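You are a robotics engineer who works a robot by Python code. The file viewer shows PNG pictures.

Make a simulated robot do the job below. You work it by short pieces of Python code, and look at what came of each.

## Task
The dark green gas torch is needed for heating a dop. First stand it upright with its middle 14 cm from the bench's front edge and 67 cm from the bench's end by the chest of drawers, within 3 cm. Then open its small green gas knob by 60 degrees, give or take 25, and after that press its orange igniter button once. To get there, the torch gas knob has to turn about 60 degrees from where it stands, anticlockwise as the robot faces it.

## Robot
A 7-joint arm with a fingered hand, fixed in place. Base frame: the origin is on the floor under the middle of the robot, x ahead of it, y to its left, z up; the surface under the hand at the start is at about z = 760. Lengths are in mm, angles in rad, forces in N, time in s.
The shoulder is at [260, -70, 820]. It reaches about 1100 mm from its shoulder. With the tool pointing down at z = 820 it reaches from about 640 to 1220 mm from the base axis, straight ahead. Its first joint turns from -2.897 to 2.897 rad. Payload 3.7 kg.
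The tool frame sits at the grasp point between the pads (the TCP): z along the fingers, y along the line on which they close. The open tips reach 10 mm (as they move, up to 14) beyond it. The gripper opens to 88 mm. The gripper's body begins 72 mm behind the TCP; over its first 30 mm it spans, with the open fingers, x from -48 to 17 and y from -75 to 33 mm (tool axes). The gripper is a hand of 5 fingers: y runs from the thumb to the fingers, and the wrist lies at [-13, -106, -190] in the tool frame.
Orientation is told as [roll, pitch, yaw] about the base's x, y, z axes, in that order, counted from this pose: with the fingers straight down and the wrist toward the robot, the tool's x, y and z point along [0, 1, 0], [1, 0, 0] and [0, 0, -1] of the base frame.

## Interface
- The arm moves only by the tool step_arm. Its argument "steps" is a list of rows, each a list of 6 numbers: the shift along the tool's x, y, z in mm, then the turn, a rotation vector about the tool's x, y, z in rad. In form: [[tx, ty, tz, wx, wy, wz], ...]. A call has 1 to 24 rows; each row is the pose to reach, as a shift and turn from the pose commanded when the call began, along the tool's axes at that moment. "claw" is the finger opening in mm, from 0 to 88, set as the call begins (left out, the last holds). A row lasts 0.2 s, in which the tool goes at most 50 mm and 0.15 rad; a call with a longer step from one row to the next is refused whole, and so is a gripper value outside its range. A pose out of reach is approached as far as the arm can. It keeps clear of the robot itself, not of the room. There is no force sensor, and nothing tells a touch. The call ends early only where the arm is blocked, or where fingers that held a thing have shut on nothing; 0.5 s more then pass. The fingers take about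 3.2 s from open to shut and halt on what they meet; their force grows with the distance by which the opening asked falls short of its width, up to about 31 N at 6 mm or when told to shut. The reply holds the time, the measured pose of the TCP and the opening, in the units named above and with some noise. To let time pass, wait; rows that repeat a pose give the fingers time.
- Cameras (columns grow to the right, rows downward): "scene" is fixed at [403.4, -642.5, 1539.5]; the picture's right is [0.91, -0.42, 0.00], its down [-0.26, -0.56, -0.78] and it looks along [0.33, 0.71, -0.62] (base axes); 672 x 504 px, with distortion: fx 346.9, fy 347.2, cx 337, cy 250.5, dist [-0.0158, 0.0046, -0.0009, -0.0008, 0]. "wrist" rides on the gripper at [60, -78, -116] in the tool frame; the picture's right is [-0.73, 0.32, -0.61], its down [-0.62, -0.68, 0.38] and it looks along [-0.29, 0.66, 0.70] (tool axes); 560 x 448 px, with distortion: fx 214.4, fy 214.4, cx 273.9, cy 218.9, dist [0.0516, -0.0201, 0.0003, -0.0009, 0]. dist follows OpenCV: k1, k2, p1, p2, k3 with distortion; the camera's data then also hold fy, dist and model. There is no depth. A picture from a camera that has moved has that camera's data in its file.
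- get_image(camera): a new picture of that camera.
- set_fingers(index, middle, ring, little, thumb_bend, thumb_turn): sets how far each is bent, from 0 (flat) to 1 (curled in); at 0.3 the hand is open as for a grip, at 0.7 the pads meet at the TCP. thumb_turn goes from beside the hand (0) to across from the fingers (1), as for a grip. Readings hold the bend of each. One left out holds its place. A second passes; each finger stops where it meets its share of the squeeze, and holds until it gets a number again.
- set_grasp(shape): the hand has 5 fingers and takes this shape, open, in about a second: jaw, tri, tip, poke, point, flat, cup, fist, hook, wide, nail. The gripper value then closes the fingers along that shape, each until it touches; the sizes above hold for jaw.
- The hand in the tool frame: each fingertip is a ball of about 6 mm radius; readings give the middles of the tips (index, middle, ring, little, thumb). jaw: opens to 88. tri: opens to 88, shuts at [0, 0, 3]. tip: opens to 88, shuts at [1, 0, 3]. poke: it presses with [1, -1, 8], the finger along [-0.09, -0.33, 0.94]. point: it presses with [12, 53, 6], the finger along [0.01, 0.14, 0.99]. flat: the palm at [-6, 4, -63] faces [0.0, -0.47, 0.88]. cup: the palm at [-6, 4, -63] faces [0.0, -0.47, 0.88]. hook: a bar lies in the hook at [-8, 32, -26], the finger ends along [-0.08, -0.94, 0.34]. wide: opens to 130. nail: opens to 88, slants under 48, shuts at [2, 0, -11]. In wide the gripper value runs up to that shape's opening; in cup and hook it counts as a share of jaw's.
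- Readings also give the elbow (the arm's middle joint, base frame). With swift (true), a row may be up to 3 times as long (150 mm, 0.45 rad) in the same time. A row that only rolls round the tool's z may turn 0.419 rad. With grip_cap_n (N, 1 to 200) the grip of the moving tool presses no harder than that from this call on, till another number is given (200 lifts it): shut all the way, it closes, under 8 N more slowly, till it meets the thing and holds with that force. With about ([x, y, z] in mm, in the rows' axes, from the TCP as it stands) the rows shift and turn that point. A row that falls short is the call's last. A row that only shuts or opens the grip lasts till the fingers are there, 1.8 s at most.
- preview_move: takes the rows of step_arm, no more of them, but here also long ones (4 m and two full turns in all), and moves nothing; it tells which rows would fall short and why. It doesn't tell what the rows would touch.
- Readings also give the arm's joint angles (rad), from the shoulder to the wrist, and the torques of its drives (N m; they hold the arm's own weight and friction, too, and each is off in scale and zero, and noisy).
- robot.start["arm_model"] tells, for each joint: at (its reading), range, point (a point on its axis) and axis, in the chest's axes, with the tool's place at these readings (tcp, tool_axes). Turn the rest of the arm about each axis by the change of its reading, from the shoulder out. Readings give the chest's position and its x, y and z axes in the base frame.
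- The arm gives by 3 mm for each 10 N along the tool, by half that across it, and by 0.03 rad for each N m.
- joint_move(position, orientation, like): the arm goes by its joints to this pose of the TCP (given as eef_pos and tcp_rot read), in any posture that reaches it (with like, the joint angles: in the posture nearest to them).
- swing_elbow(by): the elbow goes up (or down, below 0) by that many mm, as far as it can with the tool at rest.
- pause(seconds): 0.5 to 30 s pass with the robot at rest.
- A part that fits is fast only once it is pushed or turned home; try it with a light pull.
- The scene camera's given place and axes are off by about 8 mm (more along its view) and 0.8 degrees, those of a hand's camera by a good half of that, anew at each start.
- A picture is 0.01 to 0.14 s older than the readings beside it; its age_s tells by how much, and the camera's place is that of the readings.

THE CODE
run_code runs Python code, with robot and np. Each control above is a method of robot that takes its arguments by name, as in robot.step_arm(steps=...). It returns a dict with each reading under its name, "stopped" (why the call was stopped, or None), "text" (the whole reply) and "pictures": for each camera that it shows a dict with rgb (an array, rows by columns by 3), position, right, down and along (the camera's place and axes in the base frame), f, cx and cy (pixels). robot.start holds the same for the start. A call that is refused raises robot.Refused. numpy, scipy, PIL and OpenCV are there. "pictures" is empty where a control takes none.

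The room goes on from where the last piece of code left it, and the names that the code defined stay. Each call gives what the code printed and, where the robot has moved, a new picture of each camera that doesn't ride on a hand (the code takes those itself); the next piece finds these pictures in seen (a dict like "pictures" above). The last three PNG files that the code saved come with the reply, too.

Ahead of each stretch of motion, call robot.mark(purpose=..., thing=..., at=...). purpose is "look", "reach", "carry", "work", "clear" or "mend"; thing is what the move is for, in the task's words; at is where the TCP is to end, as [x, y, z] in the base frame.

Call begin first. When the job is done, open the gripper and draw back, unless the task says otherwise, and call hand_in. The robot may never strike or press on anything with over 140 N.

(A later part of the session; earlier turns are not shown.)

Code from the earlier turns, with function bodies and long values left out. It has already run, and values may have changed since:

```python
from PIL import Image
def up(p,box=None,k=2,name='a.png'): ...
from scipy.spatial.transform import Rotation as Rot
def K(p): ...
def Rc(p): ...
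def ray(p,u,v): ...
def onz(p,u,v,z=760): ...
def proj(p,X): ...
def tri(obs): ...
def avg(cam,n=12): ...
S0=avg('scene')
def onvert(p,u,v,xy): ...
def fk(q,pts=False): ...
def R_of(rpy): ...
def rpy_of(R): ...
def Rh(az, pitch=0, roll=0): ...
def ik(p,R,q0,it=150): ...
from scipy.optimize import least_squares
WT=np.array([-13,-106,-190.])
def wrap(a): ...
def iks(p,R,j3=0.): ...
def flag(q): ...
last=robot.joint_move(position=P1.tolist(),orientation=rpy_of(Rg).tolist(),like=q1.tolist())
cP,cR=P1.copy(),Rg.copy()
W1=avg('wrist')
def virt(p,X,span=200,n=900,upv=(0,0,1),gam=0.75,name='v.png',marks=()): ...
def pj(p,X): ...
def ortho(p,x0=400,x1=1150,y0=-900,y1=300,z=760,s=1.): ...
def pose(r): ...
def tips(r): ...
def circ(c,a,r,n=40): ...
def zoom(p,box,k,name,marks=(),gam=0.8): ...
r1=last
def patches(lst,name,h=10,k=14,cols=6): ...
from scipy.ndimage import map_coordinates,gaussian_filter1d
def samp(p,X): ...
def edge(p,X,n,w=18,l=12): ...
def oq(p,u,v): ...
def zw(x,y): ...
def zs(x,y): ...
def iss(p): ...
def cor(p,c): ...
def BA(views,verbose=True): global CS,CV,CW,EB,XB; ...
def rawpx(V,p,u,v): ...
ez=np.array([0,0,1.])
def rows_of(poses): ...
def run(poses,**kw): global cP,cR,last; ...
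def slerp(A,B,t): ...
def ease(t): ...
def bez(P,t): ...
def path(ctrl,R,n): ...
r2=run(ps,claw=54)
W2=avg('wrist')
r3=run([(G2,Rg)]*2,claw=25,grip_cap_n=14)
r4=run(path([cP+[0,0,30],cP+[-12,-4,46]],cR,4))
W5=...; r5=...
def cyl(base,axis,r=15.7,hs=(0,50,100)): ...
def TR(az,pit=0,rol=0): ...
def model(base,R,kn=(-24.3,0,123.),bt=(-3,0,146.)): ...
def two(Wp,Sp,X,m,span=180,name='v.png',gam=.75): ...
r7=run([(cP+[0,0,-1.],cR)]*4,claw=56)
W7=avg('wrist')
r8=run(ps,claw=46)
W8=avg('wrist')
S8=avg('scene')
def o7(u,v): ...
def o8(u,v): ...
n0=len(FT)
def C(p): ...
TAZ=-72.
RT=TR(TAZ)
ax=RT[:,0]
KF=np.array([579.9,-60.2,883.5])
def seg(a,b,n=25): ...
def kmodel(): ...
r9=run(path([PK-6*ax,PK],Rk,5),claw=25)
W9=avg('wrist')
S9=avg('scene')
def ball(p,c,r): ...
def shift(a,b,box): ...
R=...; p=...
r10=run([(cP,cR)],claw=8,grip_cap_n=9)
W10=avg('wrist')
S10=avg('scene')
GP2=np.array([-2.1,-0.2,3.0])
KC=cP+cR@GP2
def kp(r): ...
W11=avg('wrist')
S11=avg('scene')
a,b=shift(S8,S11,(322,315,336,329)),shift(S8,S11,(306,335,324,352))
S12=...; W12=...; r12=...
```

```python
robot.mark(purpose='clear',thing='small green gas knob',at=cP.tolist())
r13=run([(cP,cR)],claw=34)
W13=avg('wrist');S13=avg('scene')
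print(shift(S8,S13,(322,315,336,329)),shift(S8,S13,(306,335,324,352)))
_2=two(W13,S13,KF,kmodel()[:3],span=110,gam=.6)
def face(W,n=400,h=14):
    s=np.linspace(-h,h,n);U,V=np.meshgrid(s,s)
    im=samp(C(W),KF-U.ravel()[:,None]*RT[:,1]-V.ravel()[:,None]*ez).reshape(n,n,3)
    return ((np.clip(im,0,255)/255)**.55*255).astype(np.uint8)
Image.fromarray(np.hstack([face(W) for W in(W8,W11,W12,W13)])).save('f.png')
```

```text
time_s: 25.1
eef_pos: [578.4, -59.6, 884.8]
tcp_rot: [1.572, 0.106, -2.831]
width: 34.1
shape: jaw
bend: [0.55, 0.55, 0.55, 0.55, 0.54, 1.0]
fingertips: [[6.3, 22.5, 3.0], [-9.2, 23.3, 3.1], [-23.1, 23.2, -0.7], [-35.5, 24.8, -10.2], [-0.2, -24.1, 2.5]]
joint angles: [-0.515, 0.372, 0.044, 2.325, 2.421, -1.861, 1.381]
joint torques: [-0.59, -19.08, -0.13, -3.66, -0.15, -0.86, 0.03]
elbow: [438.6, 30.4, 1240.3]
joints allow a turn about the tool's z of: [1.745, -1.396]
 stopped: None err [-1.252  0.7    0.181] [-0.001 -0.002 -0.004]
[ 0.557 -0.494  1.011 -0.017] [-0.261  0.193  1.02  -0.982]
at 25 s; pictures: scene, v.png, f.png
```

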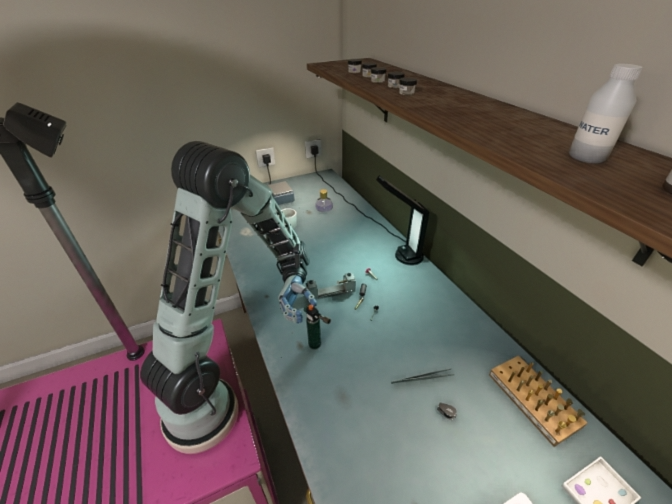

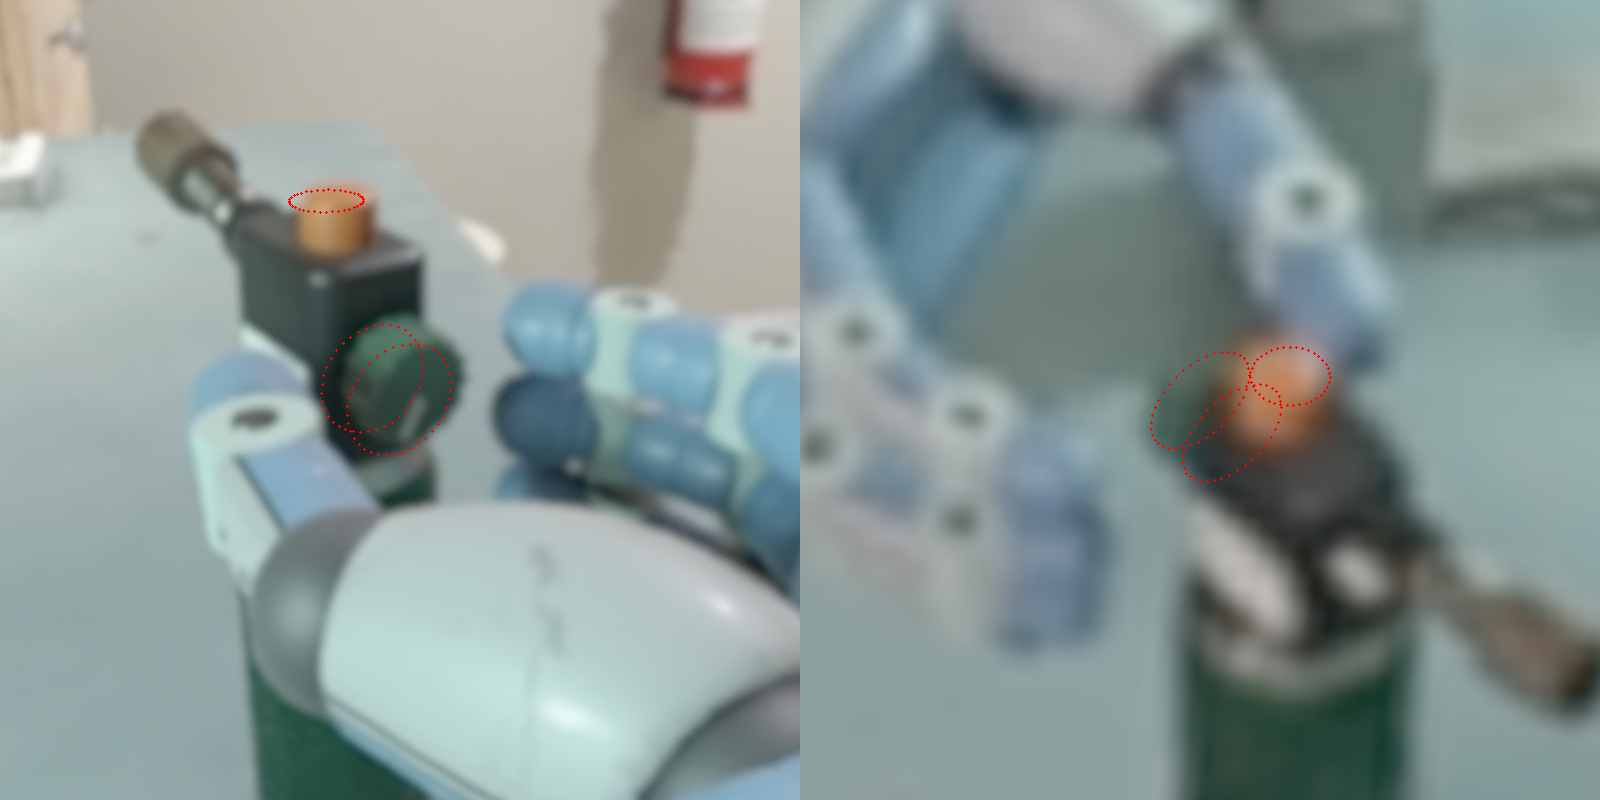

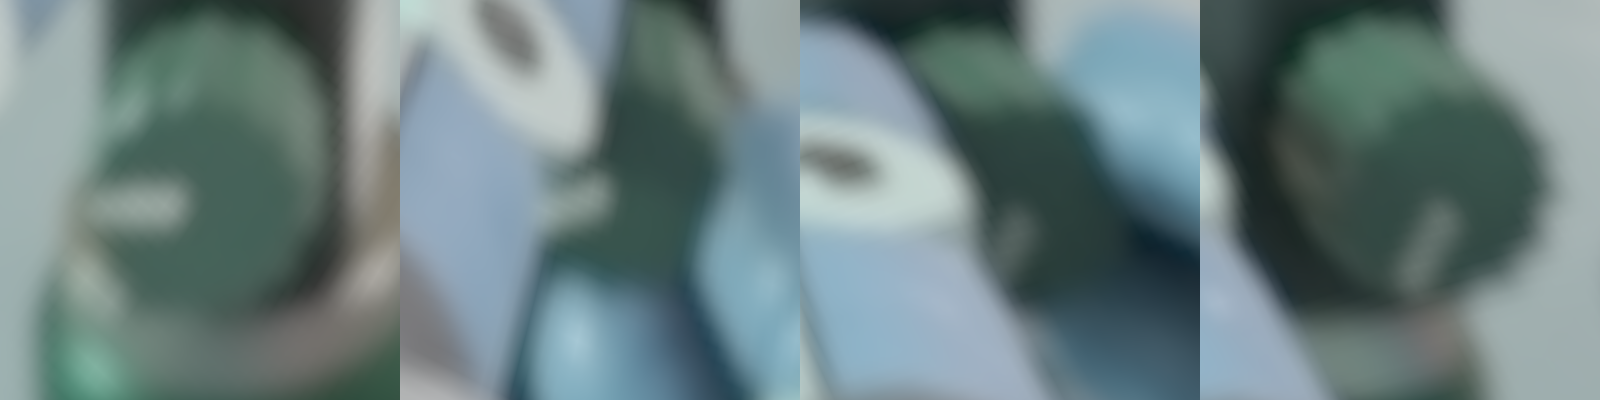

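```python
BT=XB[n0]+[-0.6,0,0]
fd=np.array([-0.09,-0.33,0.94]);fd/=np.linalg.norm(fd);d=cR@fd
a=np.cross(d,-ez);a/=np.linalg.norm(a);ang=np.arccos(-d[2])-np.radians(12)
Rb=Rot.from_rotvec(a*ang).as_matrix()@cR
PP=np.array([1,-1,8.]);PBt=BT+[0,0,32]-Rb@PP
n=13;ps=[]
for i in range(1,n+1):
    t=i/n;tt=np.clip((t-.06)/.94,0,1)
    ps.append((bez([cP,cP-32*ax+[0,0,12],PBt-25*ax+[0,0,3],PBt],ease(t)),slerp(cR,Rb,.6*ease(tt)+.4*tt)))
ft=np.array(last['fingertips'])
def dist_torch(X):
    T=(X-KF)@RT
    def box(lo,hi):return np.linalg.norm(np.maximum(np.maximum(np.array(lo)-T,T-np.array(hi)),0),axis=1)
    return np.min([box([0,-8,-8],[11,8,8]),box([11,-9,-18],[40,9,15]),box([15,-6,15],[27,6,23]),box([8,-16,-125],[40,16,-18]),box([40,-7,0],[86,7,25])],0)
for p,R in ps:print(p,p+R@WT,(dist_torch(p+ft@R.T)-6).round())
pv=robot.preview_move(steps=rows_of(ps+[(PBt-[0,0,42],Rb)]))['text'];print(pv)
if pv.startswith('every row') and min((dist_torch(p+ft@R.T)-6).min() for p,R in ps)>1:
    robot.mark(purpose='reach',thing='orange igniter button',at=(BT-Rb@PP).tolist())
    r14=run(ps)
    r15=last=robot.set_grasp(shape='poke');print(r15['text'])
    W15=avg('wrist');S15=avg('scene')
    _2=two(W15,S15,BT+[0,0,10],kmodel()[:3]+[ball(C(W15),t,6) for t in tips(r15)],span=130)
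    up(W15,None,2,'w.png');print(tips(r15)-BT)
```

```text
[578.76  -57.551 885.885] [621.592 156.156 885.963] [ 9.  8.  7. 16. 10.]
[577.477 -53.573 888.556] [620.555 159.814 899.278] [10. 10. 13. 23. 10.]
[576.204 -49.586 893.001] [620.276 162.518 916.971] [12. 12. 16. 30. 12.]
[575.298 -46.674 899.344] [621.469 162.721 938.421] [16. 15. 20. 33. 15.]
[575.002 -45.58  907.311] [624.632 159.347 962.508] [22. 18. 24. 36. 19.]
[575.407 -46.606 916.227] [629.97  151.952 987.66 ] [27. 23. 26. 39. 23.]
[576.464 -49.626 925.151] [ 637.363  140.752 1012.057] [29. 29. 30. 41. 27.]
[578.014 -54.174 933.093] [ 646.4    126.535 1033.952] [33. 32. 35. 44. 28.]
[579.828 -59.576 939.262] [ 656.45   110.499 1051.995] [37. 34. 39. 49. 29.]
[581.662 -65.094 943.272] [ 666.754   94.042 1065.501] [40. 36. 40. 52. 29.]
[583.293 -70.045 945.244] [ 676.526   78.58  1074.562] [41. 37. 41. 53. 29.]
[584.544 -73.869 945.757] [ 685.02    65.404 1079.968] [41. 38. 41. 53. 28.]
[585.282 -76.136 945.635] [ 691.575   55.626 1082.914] [41. 39. 42. 54. 28.]
every row is in reach
fingertips at the last pose, as now bent (base frame): [[569.0, -92.0, 909.0], [561.0, -80.0, 905.0], [554.0, -67.0, 904.0], [547.0, -54.0, 910.0], [605.0, -67.0, 895.0]]
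time_s: 28.2
eef_pos: [586.0, -76.1, 945.1]
tcp_rot: [0.31, -0.303, -2.678]
width: 34.2
shape: jaw
bend: [0.55, 0.55, 0.55, 0.54, 0.53, 1.0]
fingertips: [[6.3, 22.5, 3.0], [-9.2, 23.3, 3.1], [-23.1, 23.2, -0.7], [-35.5, 24.8, -10.2], [0.2, -23.8, 1.9]]
joint angles: [-0.253, 0.087, 0.031, 2.077, 2.724, -1.888, -0.054]
joint torques: [-1.05, -14.11, 0.63, -7.45, -0.26, -0.79, 0.09]
elbow: [339.6, -50.3, 1279.5]
joints allow a turn about the tool's z of: [0.175, -4.014]
 stopped: None err [ 0.718  0.036 -0.535] [0.002 0.002 0.003]
time_s: 29.8
eef_pos: [586.1, -75.7, 945.4]
tcp_rot: [0.311, -0.303, -2.677]
width: 0.0
shape: poke
bend: [0.69, 0.89, 0.92, 0.91, 1.0, 0.93]
fingertips: [[1.8, 4.4, 4.5], [-7.5, -3.0, -33.6], [-21.0, -6.0, -43.0], [-33.5, -7.2, -45.6], [10.0, 2.1, -32.1]]
joint angles: [-0.255, 0.087, 0.033, 2.077, 2.724, -1.89, -0.051]
joint torques: [-0.7, -14.22, 0.11, -7.31, -0.23, -0.68, 0.03]
elbow: [339.6, -50.3, 1279.5]
chest position: [260.3, -0.6, 820.2]
chest axes: [[1.0, 0.0, -0.001], [0.0, 1.0, 0.0001], [0.001, -0.0001, 1.0]]
[[-2.975 -1.108 36.785]
 [ 3.065 24.864 66.481]
 [-0.137 40.853 70.184]
 [-5.162 52.536 68.538]
 [ 7.432  7.903 71.751]]
at 30 s; pictures: scene, v.png, w.png
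```

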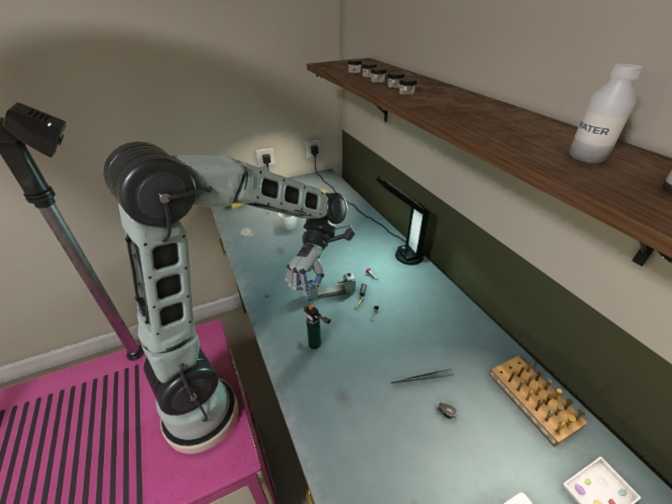

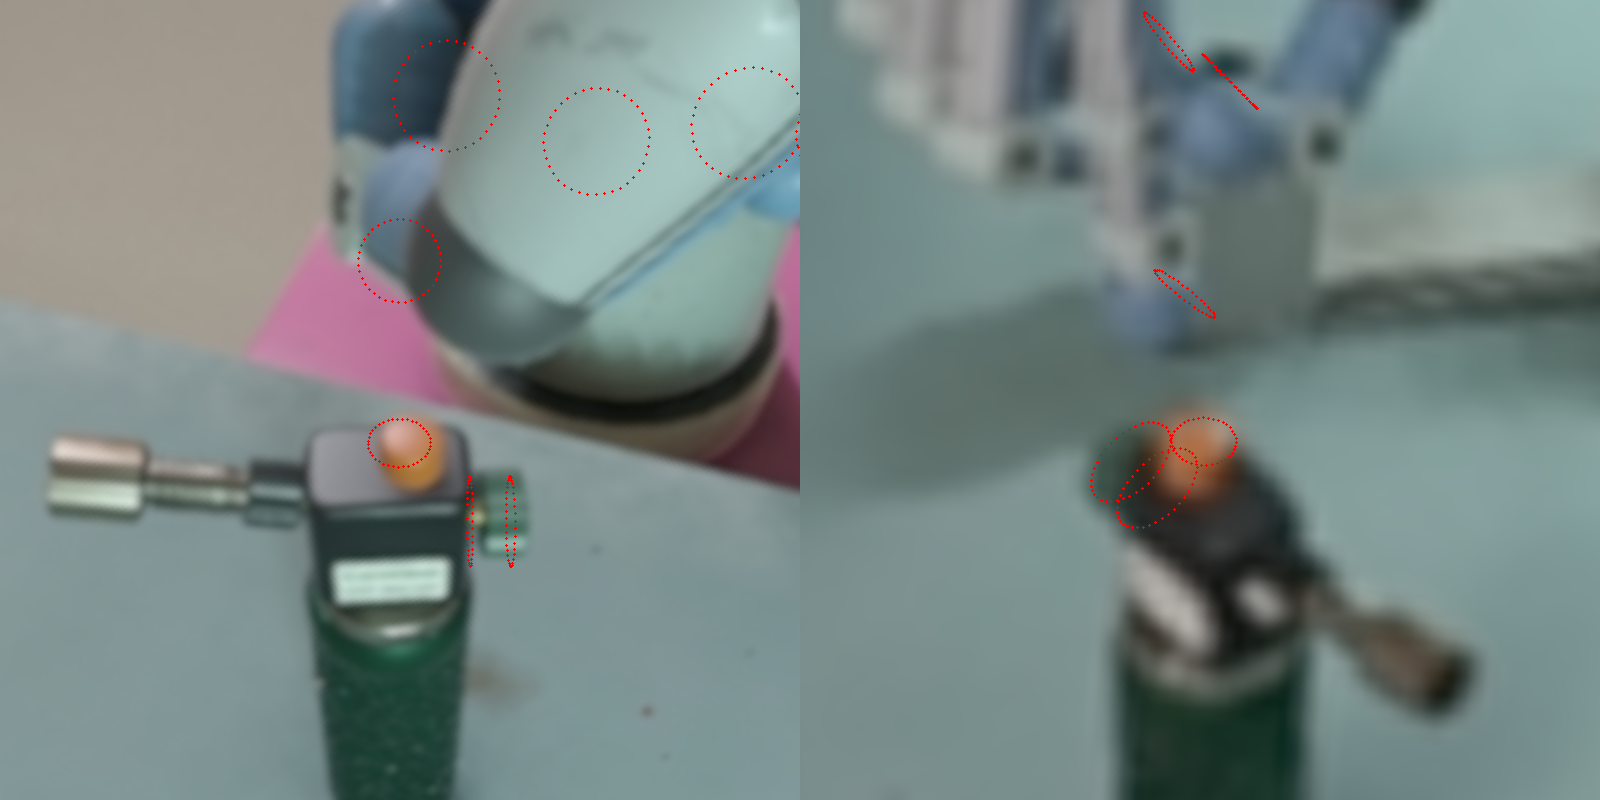

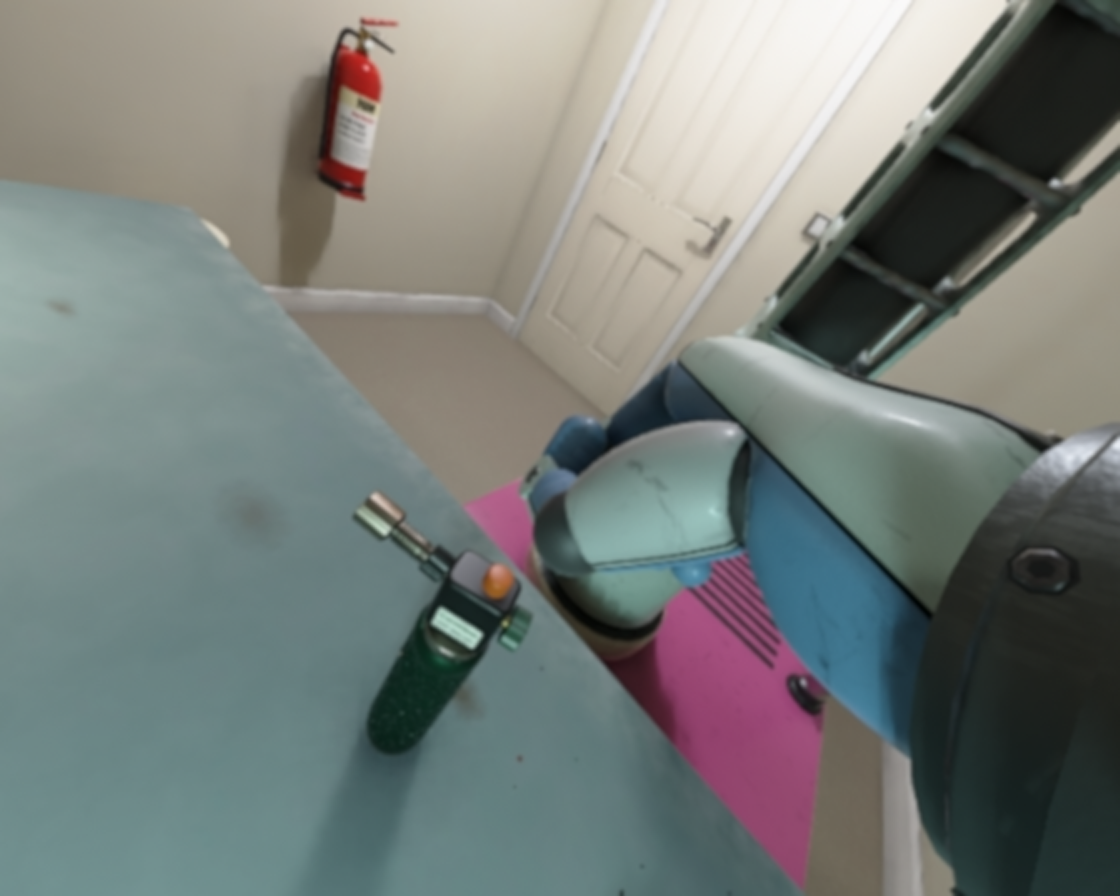

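```python
print(robot.preview_move(steps=[[0,0,0,0,0,0]])['text']);print(BT)
W16=avg('wrist');S16=avg('scene')
print(W16['position']-W15['position'])
a=virt(C(W16),BT+[0,0,25],100,n=800,name=None,marks=[ball(C(W16),tips(r15)[0],6)],gam=.6)
b=virt(C(S16),BT+[0,0,25],100,n=800,name=None,marks=[ball(C(S16),t,6) for t in tips(r15)],gam=.8)
Image.fromarray(np.hstack([a['rgb'],b['rgb']])).save('v.png')
im=[virt(C(S),KF,110,n=530,name=None,marks=[ball(C(S),t,6) for t in tips(r)],gam=.8)['rgb'] for S,r in((S8,r8),(S12,r12),(S13,r13))]
Image.fromarray(np.hstack(im)).save('s.png')
```

```text
every row is in reach
fingertips at the last pose, as now bent (base frame): [[582.0, -81.0, 944.0], [588.0, -56.0, 973.0], [585.0, -39.0, 977.0], [580.0, -28.0, 976.0], [592.0, -72.0, 979.0]]
[585.709 -79.736 906.364]
[0. 0. 0.]
at 30 s; pictures: scene, v.png, s.png
```

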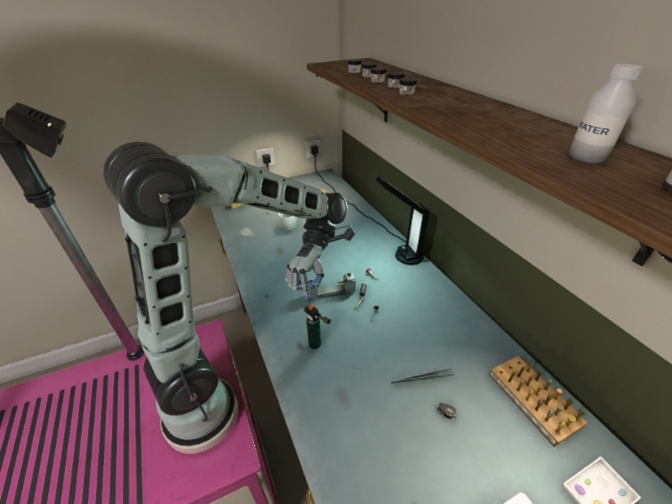

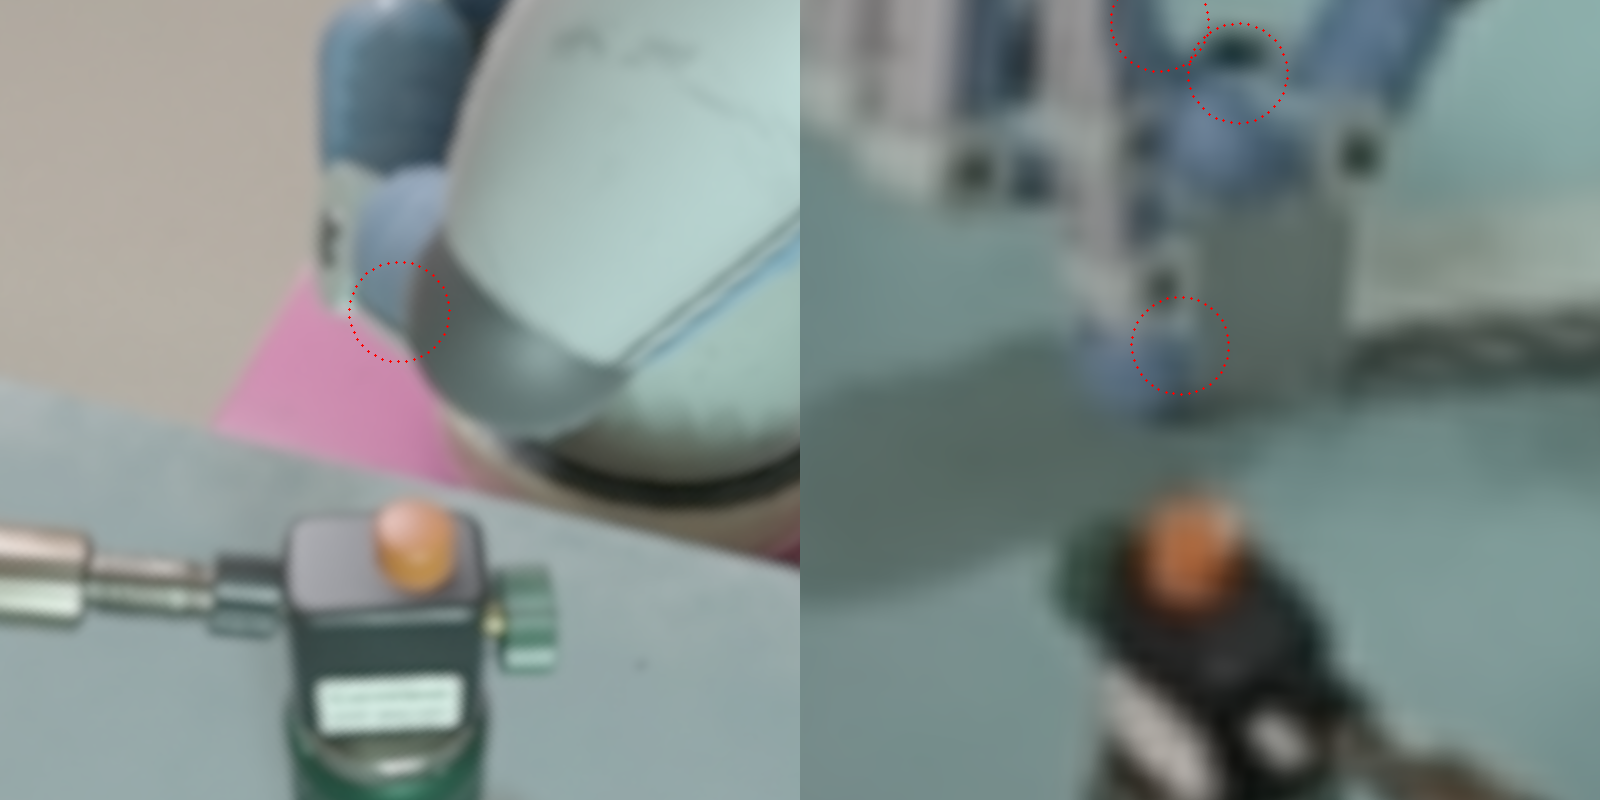

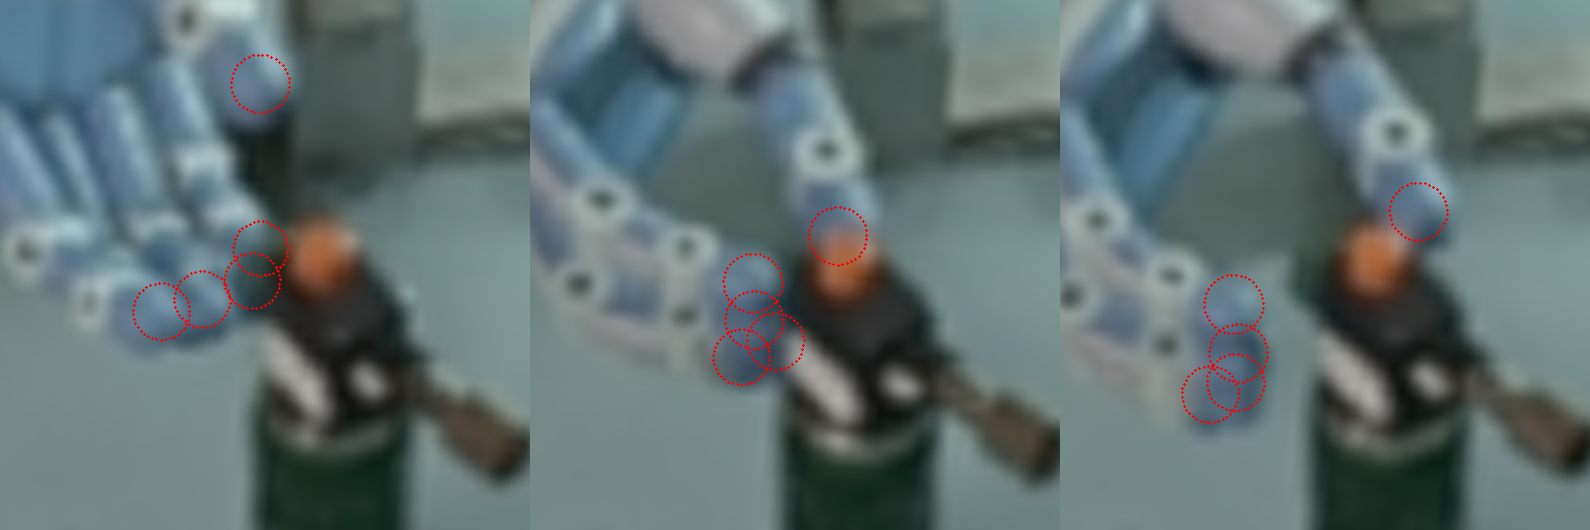

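```python
import time
time.sleep(.5)
g=robot.get_image(camera='scene');print({k:v for k,v in g.items() if k!='pictures'},g['pictures']['scene']['age_s'],seen['scene'].get('age_s'))
im=[virt(C(dict(S,rgb=S['rgb'].astype(float))),BT+[0,0,40],130,n=530,name=None,marks=[ball(C(S16),t,6) for t in tips(r15)],gam=.8)['rgb'] for S in(S15,seen['scene'],g['pictures']['scene'])]
Image.fromarray(np.hstack(im)).save('s.png')
zoom(C(W16),(235,170,385,320),6,'w.png',[ball(C(W16),t,6) for t in tips(r15)])
```

```text
{'stopped': None, 'text': 'taken', 'taken': ''} 0.137 0.137
at 30 s; pictures: s.png, w.png
```

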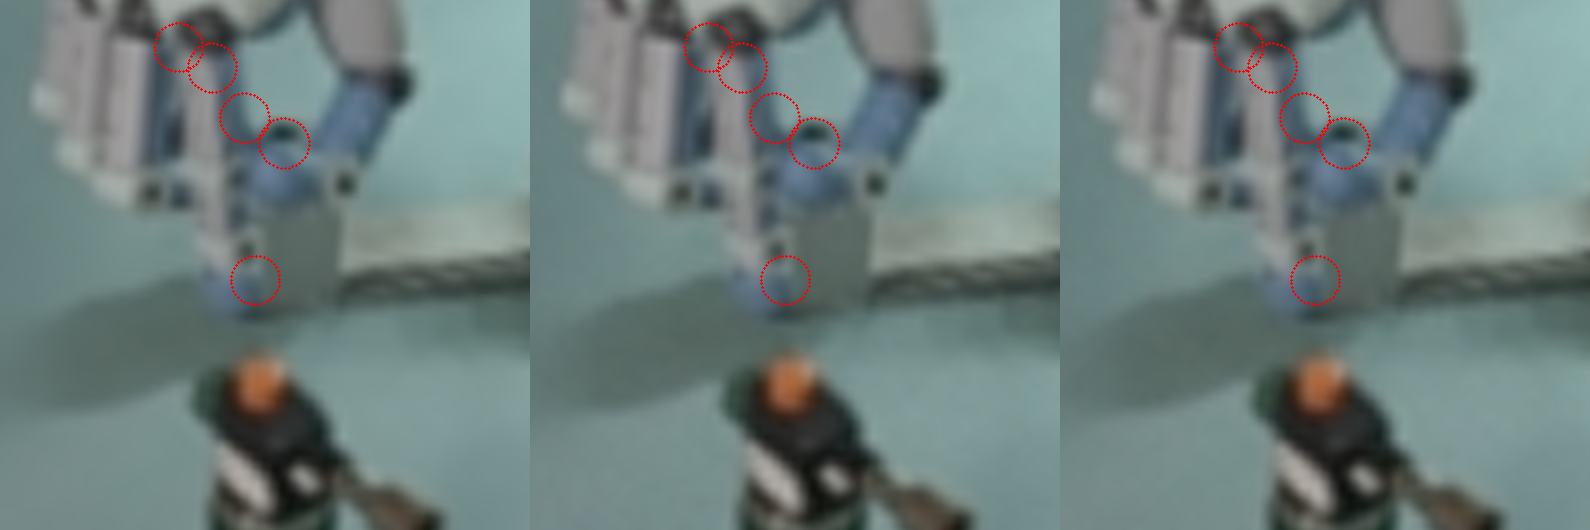

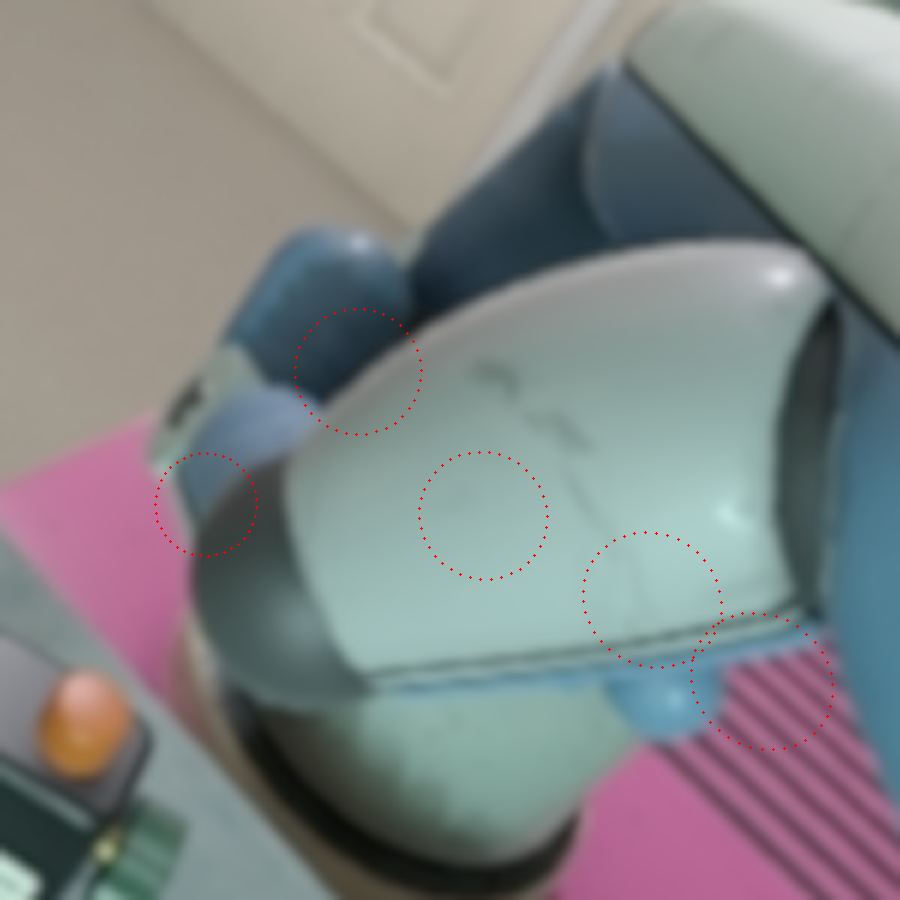

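```python
b1=onz(a,413,535,906.4);b2=onz(b,1192-800,535,906.4);print(b1,b2,BT)
BT=np.array([*(0.5*b1[:2]+0.2*b2[:2]+0.3*BT[:2]),906.4]);print(BT)
FC=np.array([1.6,2.,3.])
P=BT+[0,0,16]+0.5*ax-Rb@FC
r17=run(path([P+[0,0,8],P],Rb,3))
W17=avg('wrist');S17=avg('scene');print(tips(r17)[0]-BT, cP+cR@np.array(r17['fingertips'][0])-BT)
def look(W,S,r,name='v.png'):
    a=virt(C(W),BT+[0,0,5],100,n=800,name=None,marks=[ball(C(W),tips(r)[0],6),circ(BT,ez,5.4)],gam=.6)
    b=virt(C(S),BT+[0,0,5],100,n=800,name=None,marks=[ball(C(S),tips(r)[0],6),circ(BT,ez,5.4)],gam=.8)
    Image.fromarray(np.hstack([a['rgb'],b['rgb']])).save(name);return a,b
a,b=look(W17,S17,r17)
```

```text
[586.2   -77.688 906.4  ] [584.792 -79.258 906.4  ] [585.709 -79.736 906.364]
[585.771 -78.616 906.4  ]
time_s: 30.7
eef_pos: [588.3, -76.8, 923.9]
tcp_rot: [0.313, -0.303, -2.677]
width: 0.0
shape: poke
bend: [0.71, 0.93, 0.95, 0.96, 1.0, 1.0]
fingertips: [[2.3, -0.2, 3.6], [-7.9, -3.7, -39.8], [-21.1, -5.7, -47.2], [-30.7, -6.4, -50.7], [4.7, -2.7, -34.1]]
joint angles: [-0.253, 0.117, 0.031, 2.101, 2.728, -1.84, -0.03]
joint torques: [-0.98, -15.16, 0.34, -7.31, -0.15, -0.71, 0.04]
elbow: [353.0, -41.6, 1276.5]
joints allow a turn about the tool's z of: [0.175, -4.014]
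 stopped: None err [ 1.12  -1.059 -0.16 ] [-0.001  0.001  0.005]
[ 3.452 -1.409 14.847] [ 2.32  -0.352 15.007]
at 31 s; pictures: scene, v.png
```

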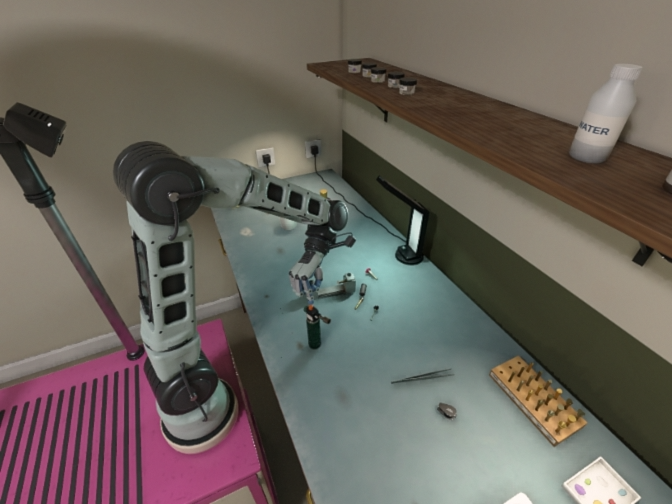

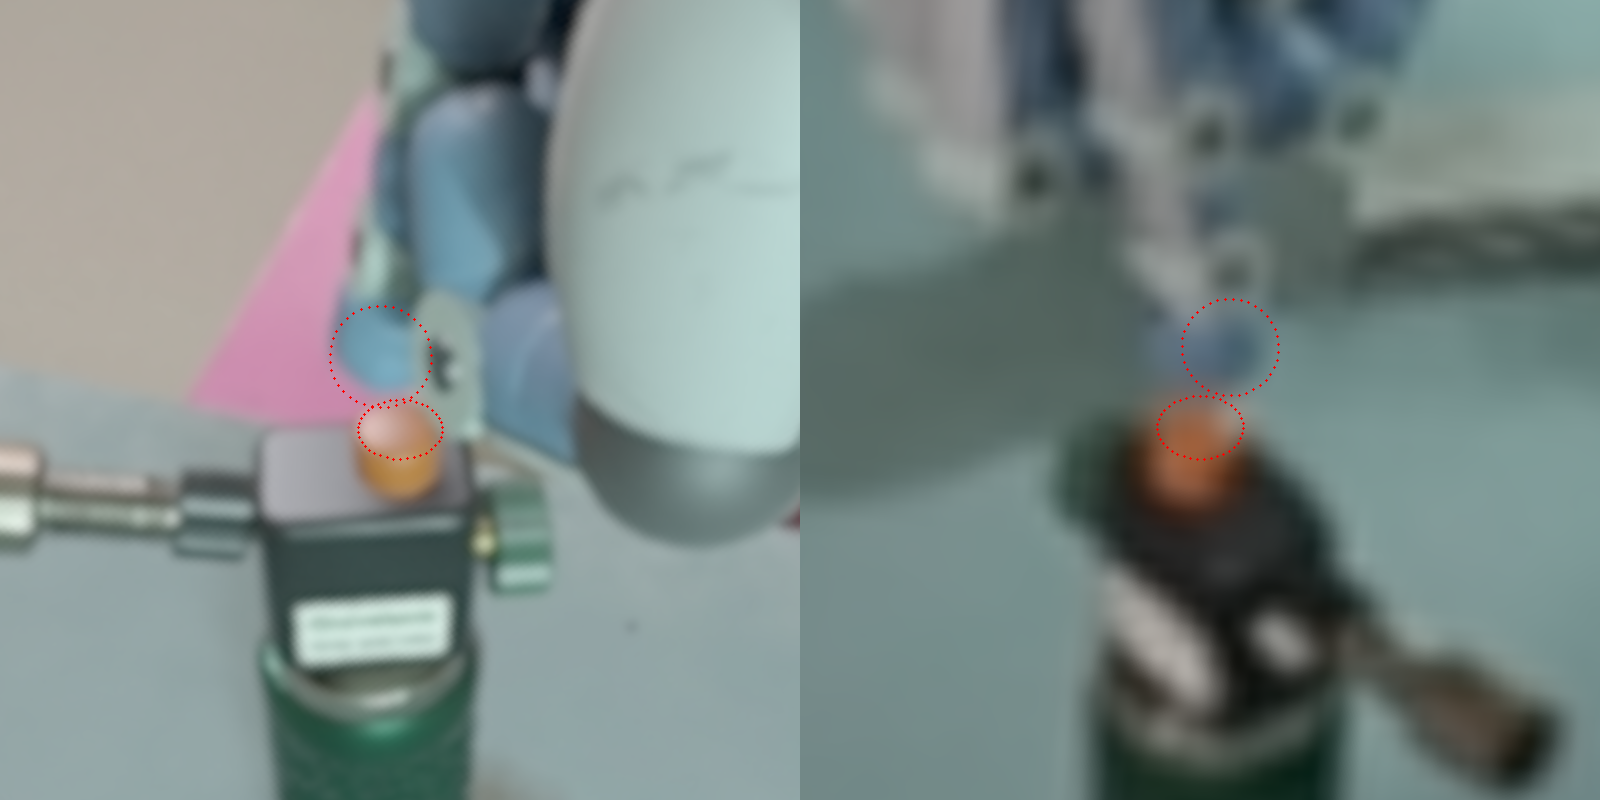

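```python
P=cP+[-1.5,0.4,0];PUP=P.copy()
robot.mark(purpose='work',thing='orange igniter button',at=(P-[0,0,15]).tolist())
r18=run([(P-[0,0,z],Rb) for z in(5,9,12,15)])
W18=avg('wrist');S18=avg('scene');print(tips(r18)[0]-BT)
a,b=look(W18,S18,r18)
def force(r,r0):
    q=np.array(r['joint angles']);J=np.array([(fk(q+1e-4*e)[0]-fk(q)[0])/1e-4/1000 for e in np.eye(7)]);w=np.array([1,1,1,1,5,5,5.])
    return np.linalg.lstsq(J*w[:,None],(np.array(r['joint torques'])-r0['joint torques'])*w,rcond=None)[0]
print(force(r18,r17));up(W18,None,2,'w.png')
```

```text
time_s: 31.8
eef_pos: [584.9, -75.3, 911.7]
tcp_rot: [0.313, -0.303, -2.677]
width: 0.0
shape: poke
bend: [0.71, 0.93, 0.95, 0.96, 1.0, 1.0]
fingertips: [[1.9, 0.4, 2.7], [-7.9, -3.7, -39.8], [-21.1, -5.7, -47.2], [-30.7, -6.4, -50.7], [4.7, -2.7, -34.1]]
joint angles: [-0.253, 0.127, 0.033, 2.122, 2.733, -1.812, -0.014]
joint torques: [-0.71, -12.08, 0.17, -5.78, 0.11, 0.52, 0.03]
elbow: [358.2, -43.2, 1278.9]
joints allow a turn about the tool's z of: [0.175, -3.84]
 stopped: None err [-0.78   0.041  2.64 ] [-0.001  0.001  0.005]
[-0.559  0.521  3.526]
[ 0.717 -1.424 -7.92 ]
at 32 s; pictures: scene, v.png, w.png
```

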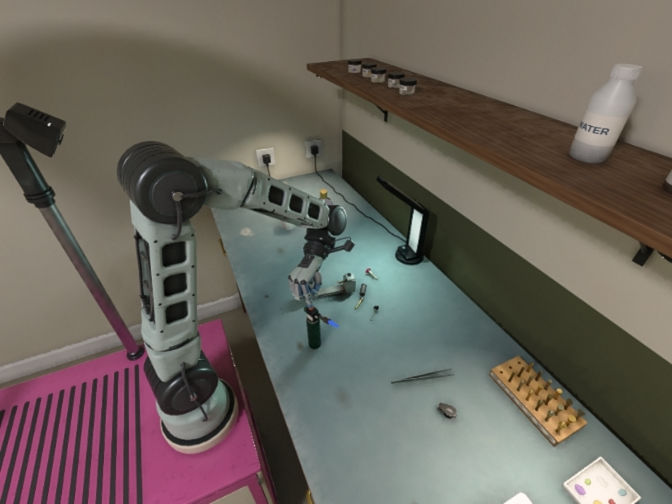

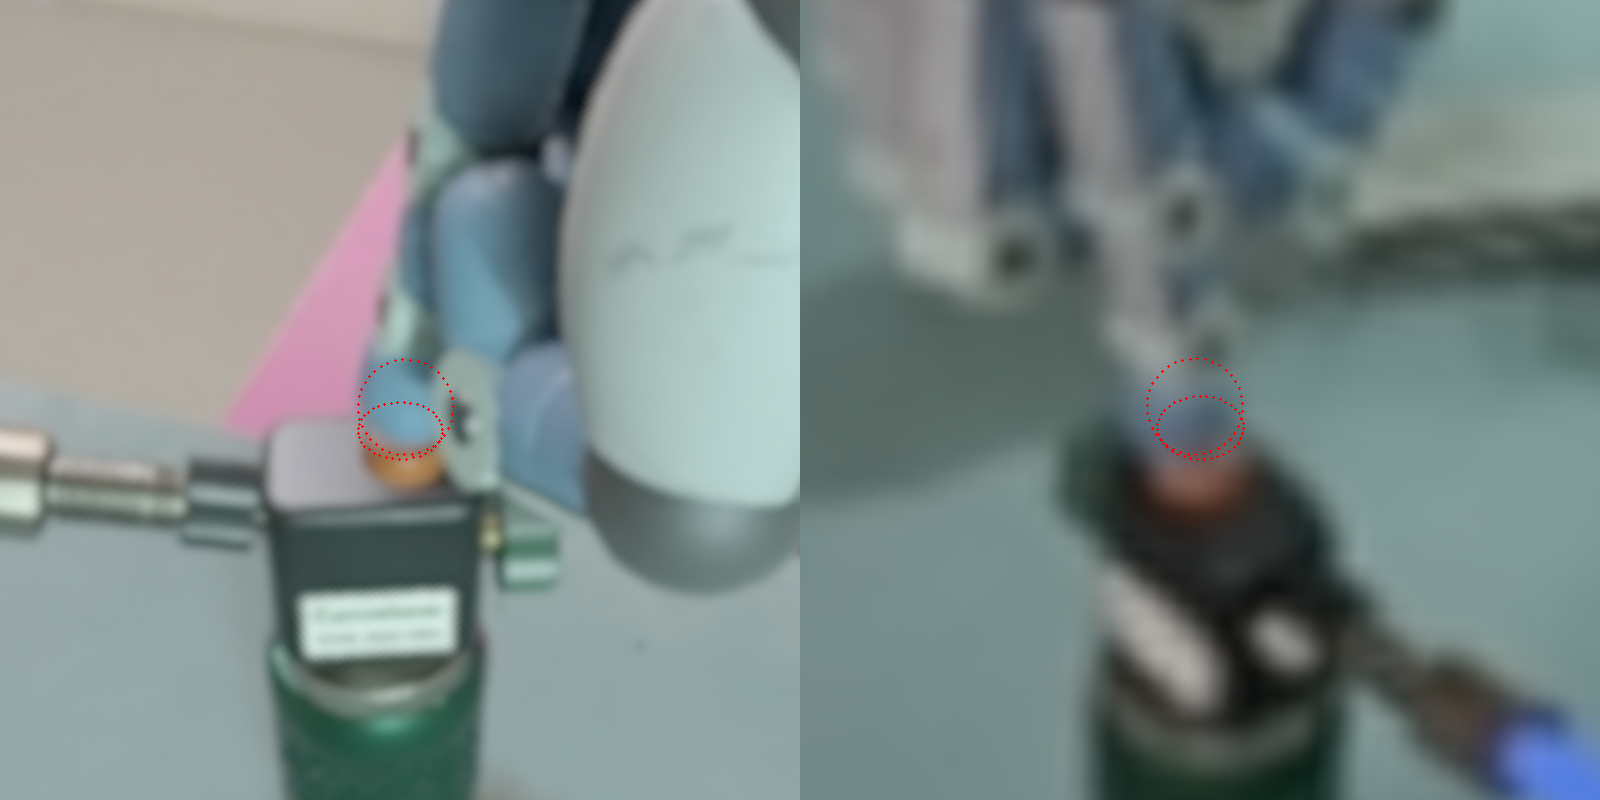

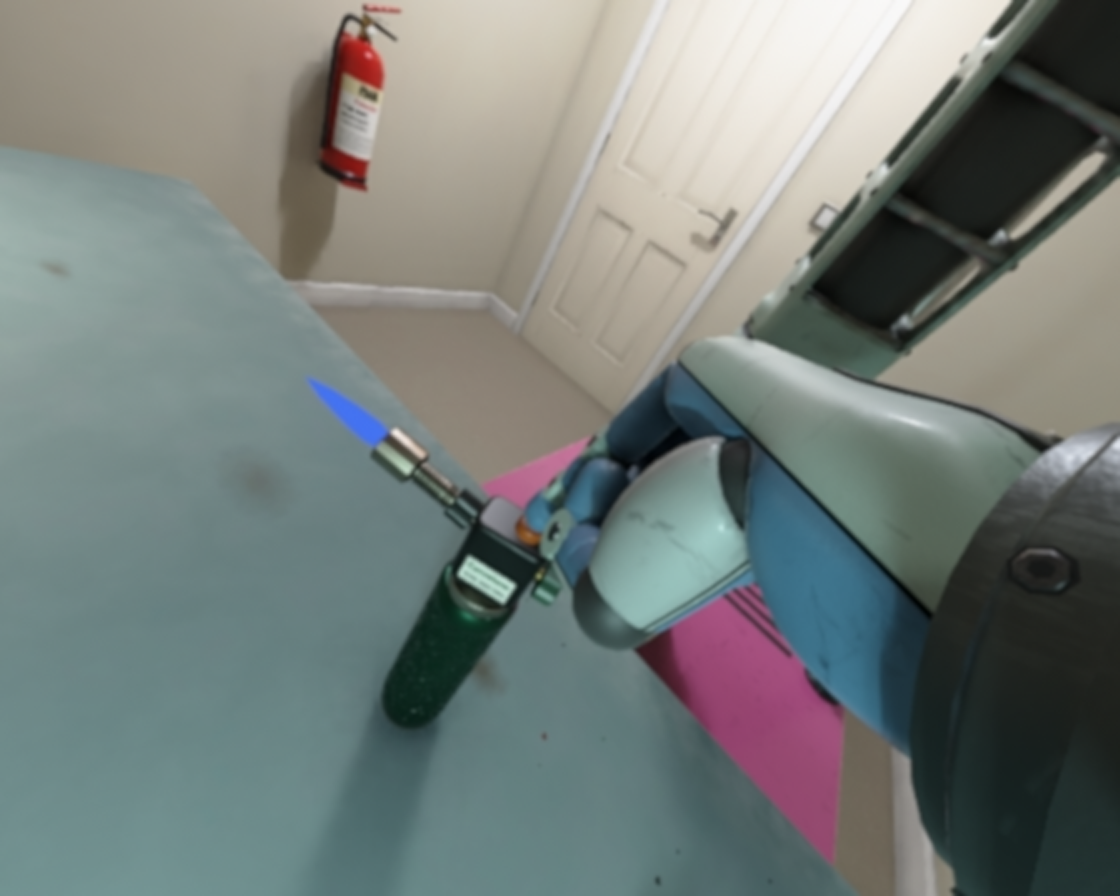

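```python
PE=np.array([560,40,1005.]);P0=cP.copy()
ps=[(P0+[0,0,6],Rb),(P0+[0,0,17],Rb)]+[(bez([P0+[0,0,17],P0+[0,0,80],PE],t),Rb) for t in(.17,.37,.57,.75,.9,1)]
pv=robot.preview_move(steps=rows_of(ps))['text'];print(pv)
if pv.startswith('every row'):
    robot.mark(purpose='clear',thing='dark green gas torch',at=PE.tolist())
    r19=run(ps)
    r20=robot.set_grasp(shape='jaw');print(r20['text'])
    W20=avg('wrist');S20=avg('scene')
    _2=two(W20,S20,KF+24*ax-[0,0,20],[],span=220,gam=.7)
    Image.fromarray(np.hstack([face(W8),face(W13),face(W20)])).save('f.png')
    up(np.hstack([S0['rgb'][160:,190:],S20['rgb'][160:,190:]]),None,1.6,'s.png')
    print('foot shift',shift(S8,S20,(306,335,324,352)))
    mid=BT[:2]+3.5*ax[:2];print('from front',mid[0]-EB[2],'from end',mid[1]-EB[4],'corner',onz(C(W18),95.5,90.5,EB[0]))
```

```text
would fall short: row 7, 8 (row 7: joint 5, 6 at its end (1 is at the shoulder); short by 21.0 mm and 0.0 rad; another posture of the arm reaches the last pose)
fingertips at the last pose, as now bent (base frame): [[560.0, 37.0, 1003.0], [563.0, 64.0, 1038.0], [560.0, 78.0, 1040.0], [556.0, 88.0, 1040.0], [569.0, 51.0, 1036.0]]
at 32 s; pictures: scene
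```

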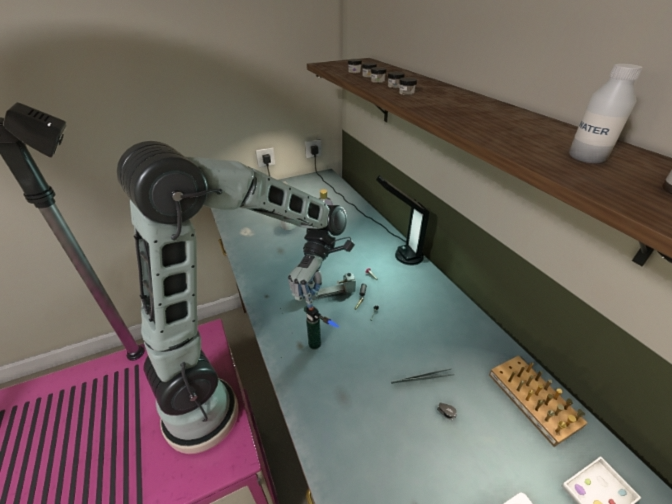

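```python
PE=np.array([550,35,1000.]);Re=Rot.from_euler('z',30,degrees=True).as_matrix()@Rb
ps=[(P0+[0,0,6],Rb),(P0+[0,0,17],Rb)]+[(bez([P0+[0,0,17],P0+[0,0,80],PE],t),slerp(Rb,Re,t)) for t in(.17,.37,.57,.75,.9,1)]
pv=robot.preview_move(steps=rows_of(ps))['text'];print(pv)
if pv.startswith('every row'):
    robot.mark(purpose='clear',thing='dark green gas torch',at=PE.tolist())
    r19=run(ps)
    r20=robot.set_grasp(shape='jaw');print(r20['text'])
    W20=avg('wrist');S20=avg('scene')
    _2=two(W20,S20,KF+24*ax-[0,0,20],[],span=220,gam=.7)
    Image.fromarray(np.hstack([face(W8),face(W13),face(W20)])).save('f.png')
    up(np.hstack([S0['rgb'][160:,190:],S20['rgb'][160:,190:]]),None,1.6,'s.png')
    print('foot shift',shift(S8,S20,(306,335,324,352)))
    mid=BT[:2]+3.5*ax[:2];print('from front',mid[0]-EB[2],'from end',mid[1]-EB[4],'corner',onz(C(W18),95.5,90.5,EB[0]))
```

```text
every row is in reach
fingertips at the last pose, as now bent (base frame): [[551.0, 32.0, 998.0], [541.0, 57.0, 1033.0], [531.0, 68.0, 1035.0], [522.0, 75.0, 1035.0], [552.0, 49.0, 1031.0]]
time_s: 34.5
eef_pos: [551.5, 35.1, 1001.0]
tcp_rot: [0.31, -0.305, -2.16]
width: 0.0
shape: poke
bend: [0.71, 0.93, 0.95, 0.96, 1.0, 1.0]
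fingertips: [[1.9, -0.3, 2.4], [-7.9, -3.7, -39.8], [-21.1, -5.7, -47.2], [-30.7, -6.4, -50.7], [4.7, -2.7, -34.1]]
joint angles: [-0.454, -0.024, 0.251, 2.063, 2.634, -1.962, -0.197]
joint torques: [-0.53, -10.81, -0.18, -7.74, -0.36, -0.58, 0.08]
elbow: [281.5, -49.5, 1287.8]
joints allow a turn about the tool's z of: [0.349, -3.84]
 stopped: None err [1.5 0.1 1. ] [-0.001  0.004 -0.003]
time_s: 35.4
eef_pos: [551.5, 35.0, 1001.0]
tcp_rot: [0.31, -0.304, -2.16]
width: 80.2
shape: jaw
bend: [0.32, 0.36, 0.35, 0.4, 0.33, 0.97]
fingertips: [[4.8, 47.5, 2.6], [-7.9, 43.0, 3.8], [-23.6, 44.1, 1.6], [-37.5, 41.2, -13.0], [-0.2, -48.2, 2.2]]
joint angles: [-0.454, -0.024, 0.251, 2.063, 2.634, -1.962, -0.197]
joint torques: [-0.52, -10.84, -0.19, -7.94, -0.32, -0.74, 0.07]
elbow: [281.5, -49.5, 1287.8]
chest position: [260.2, -0.5, 820.2]
chest axes: [[1.0, 0.0, -0.0009], [0.0, 1.0, 0.0], [0.0009, 0.0, 1.0]]
foot shift [-0.252  0.189  1.014 -0.581]
from front 138.19474850364162 from end 667.1758541314312 corner [ 446.687 -745.058  759.539]
at 35 s; pictures: scene, v.png, f.png, s.png
```

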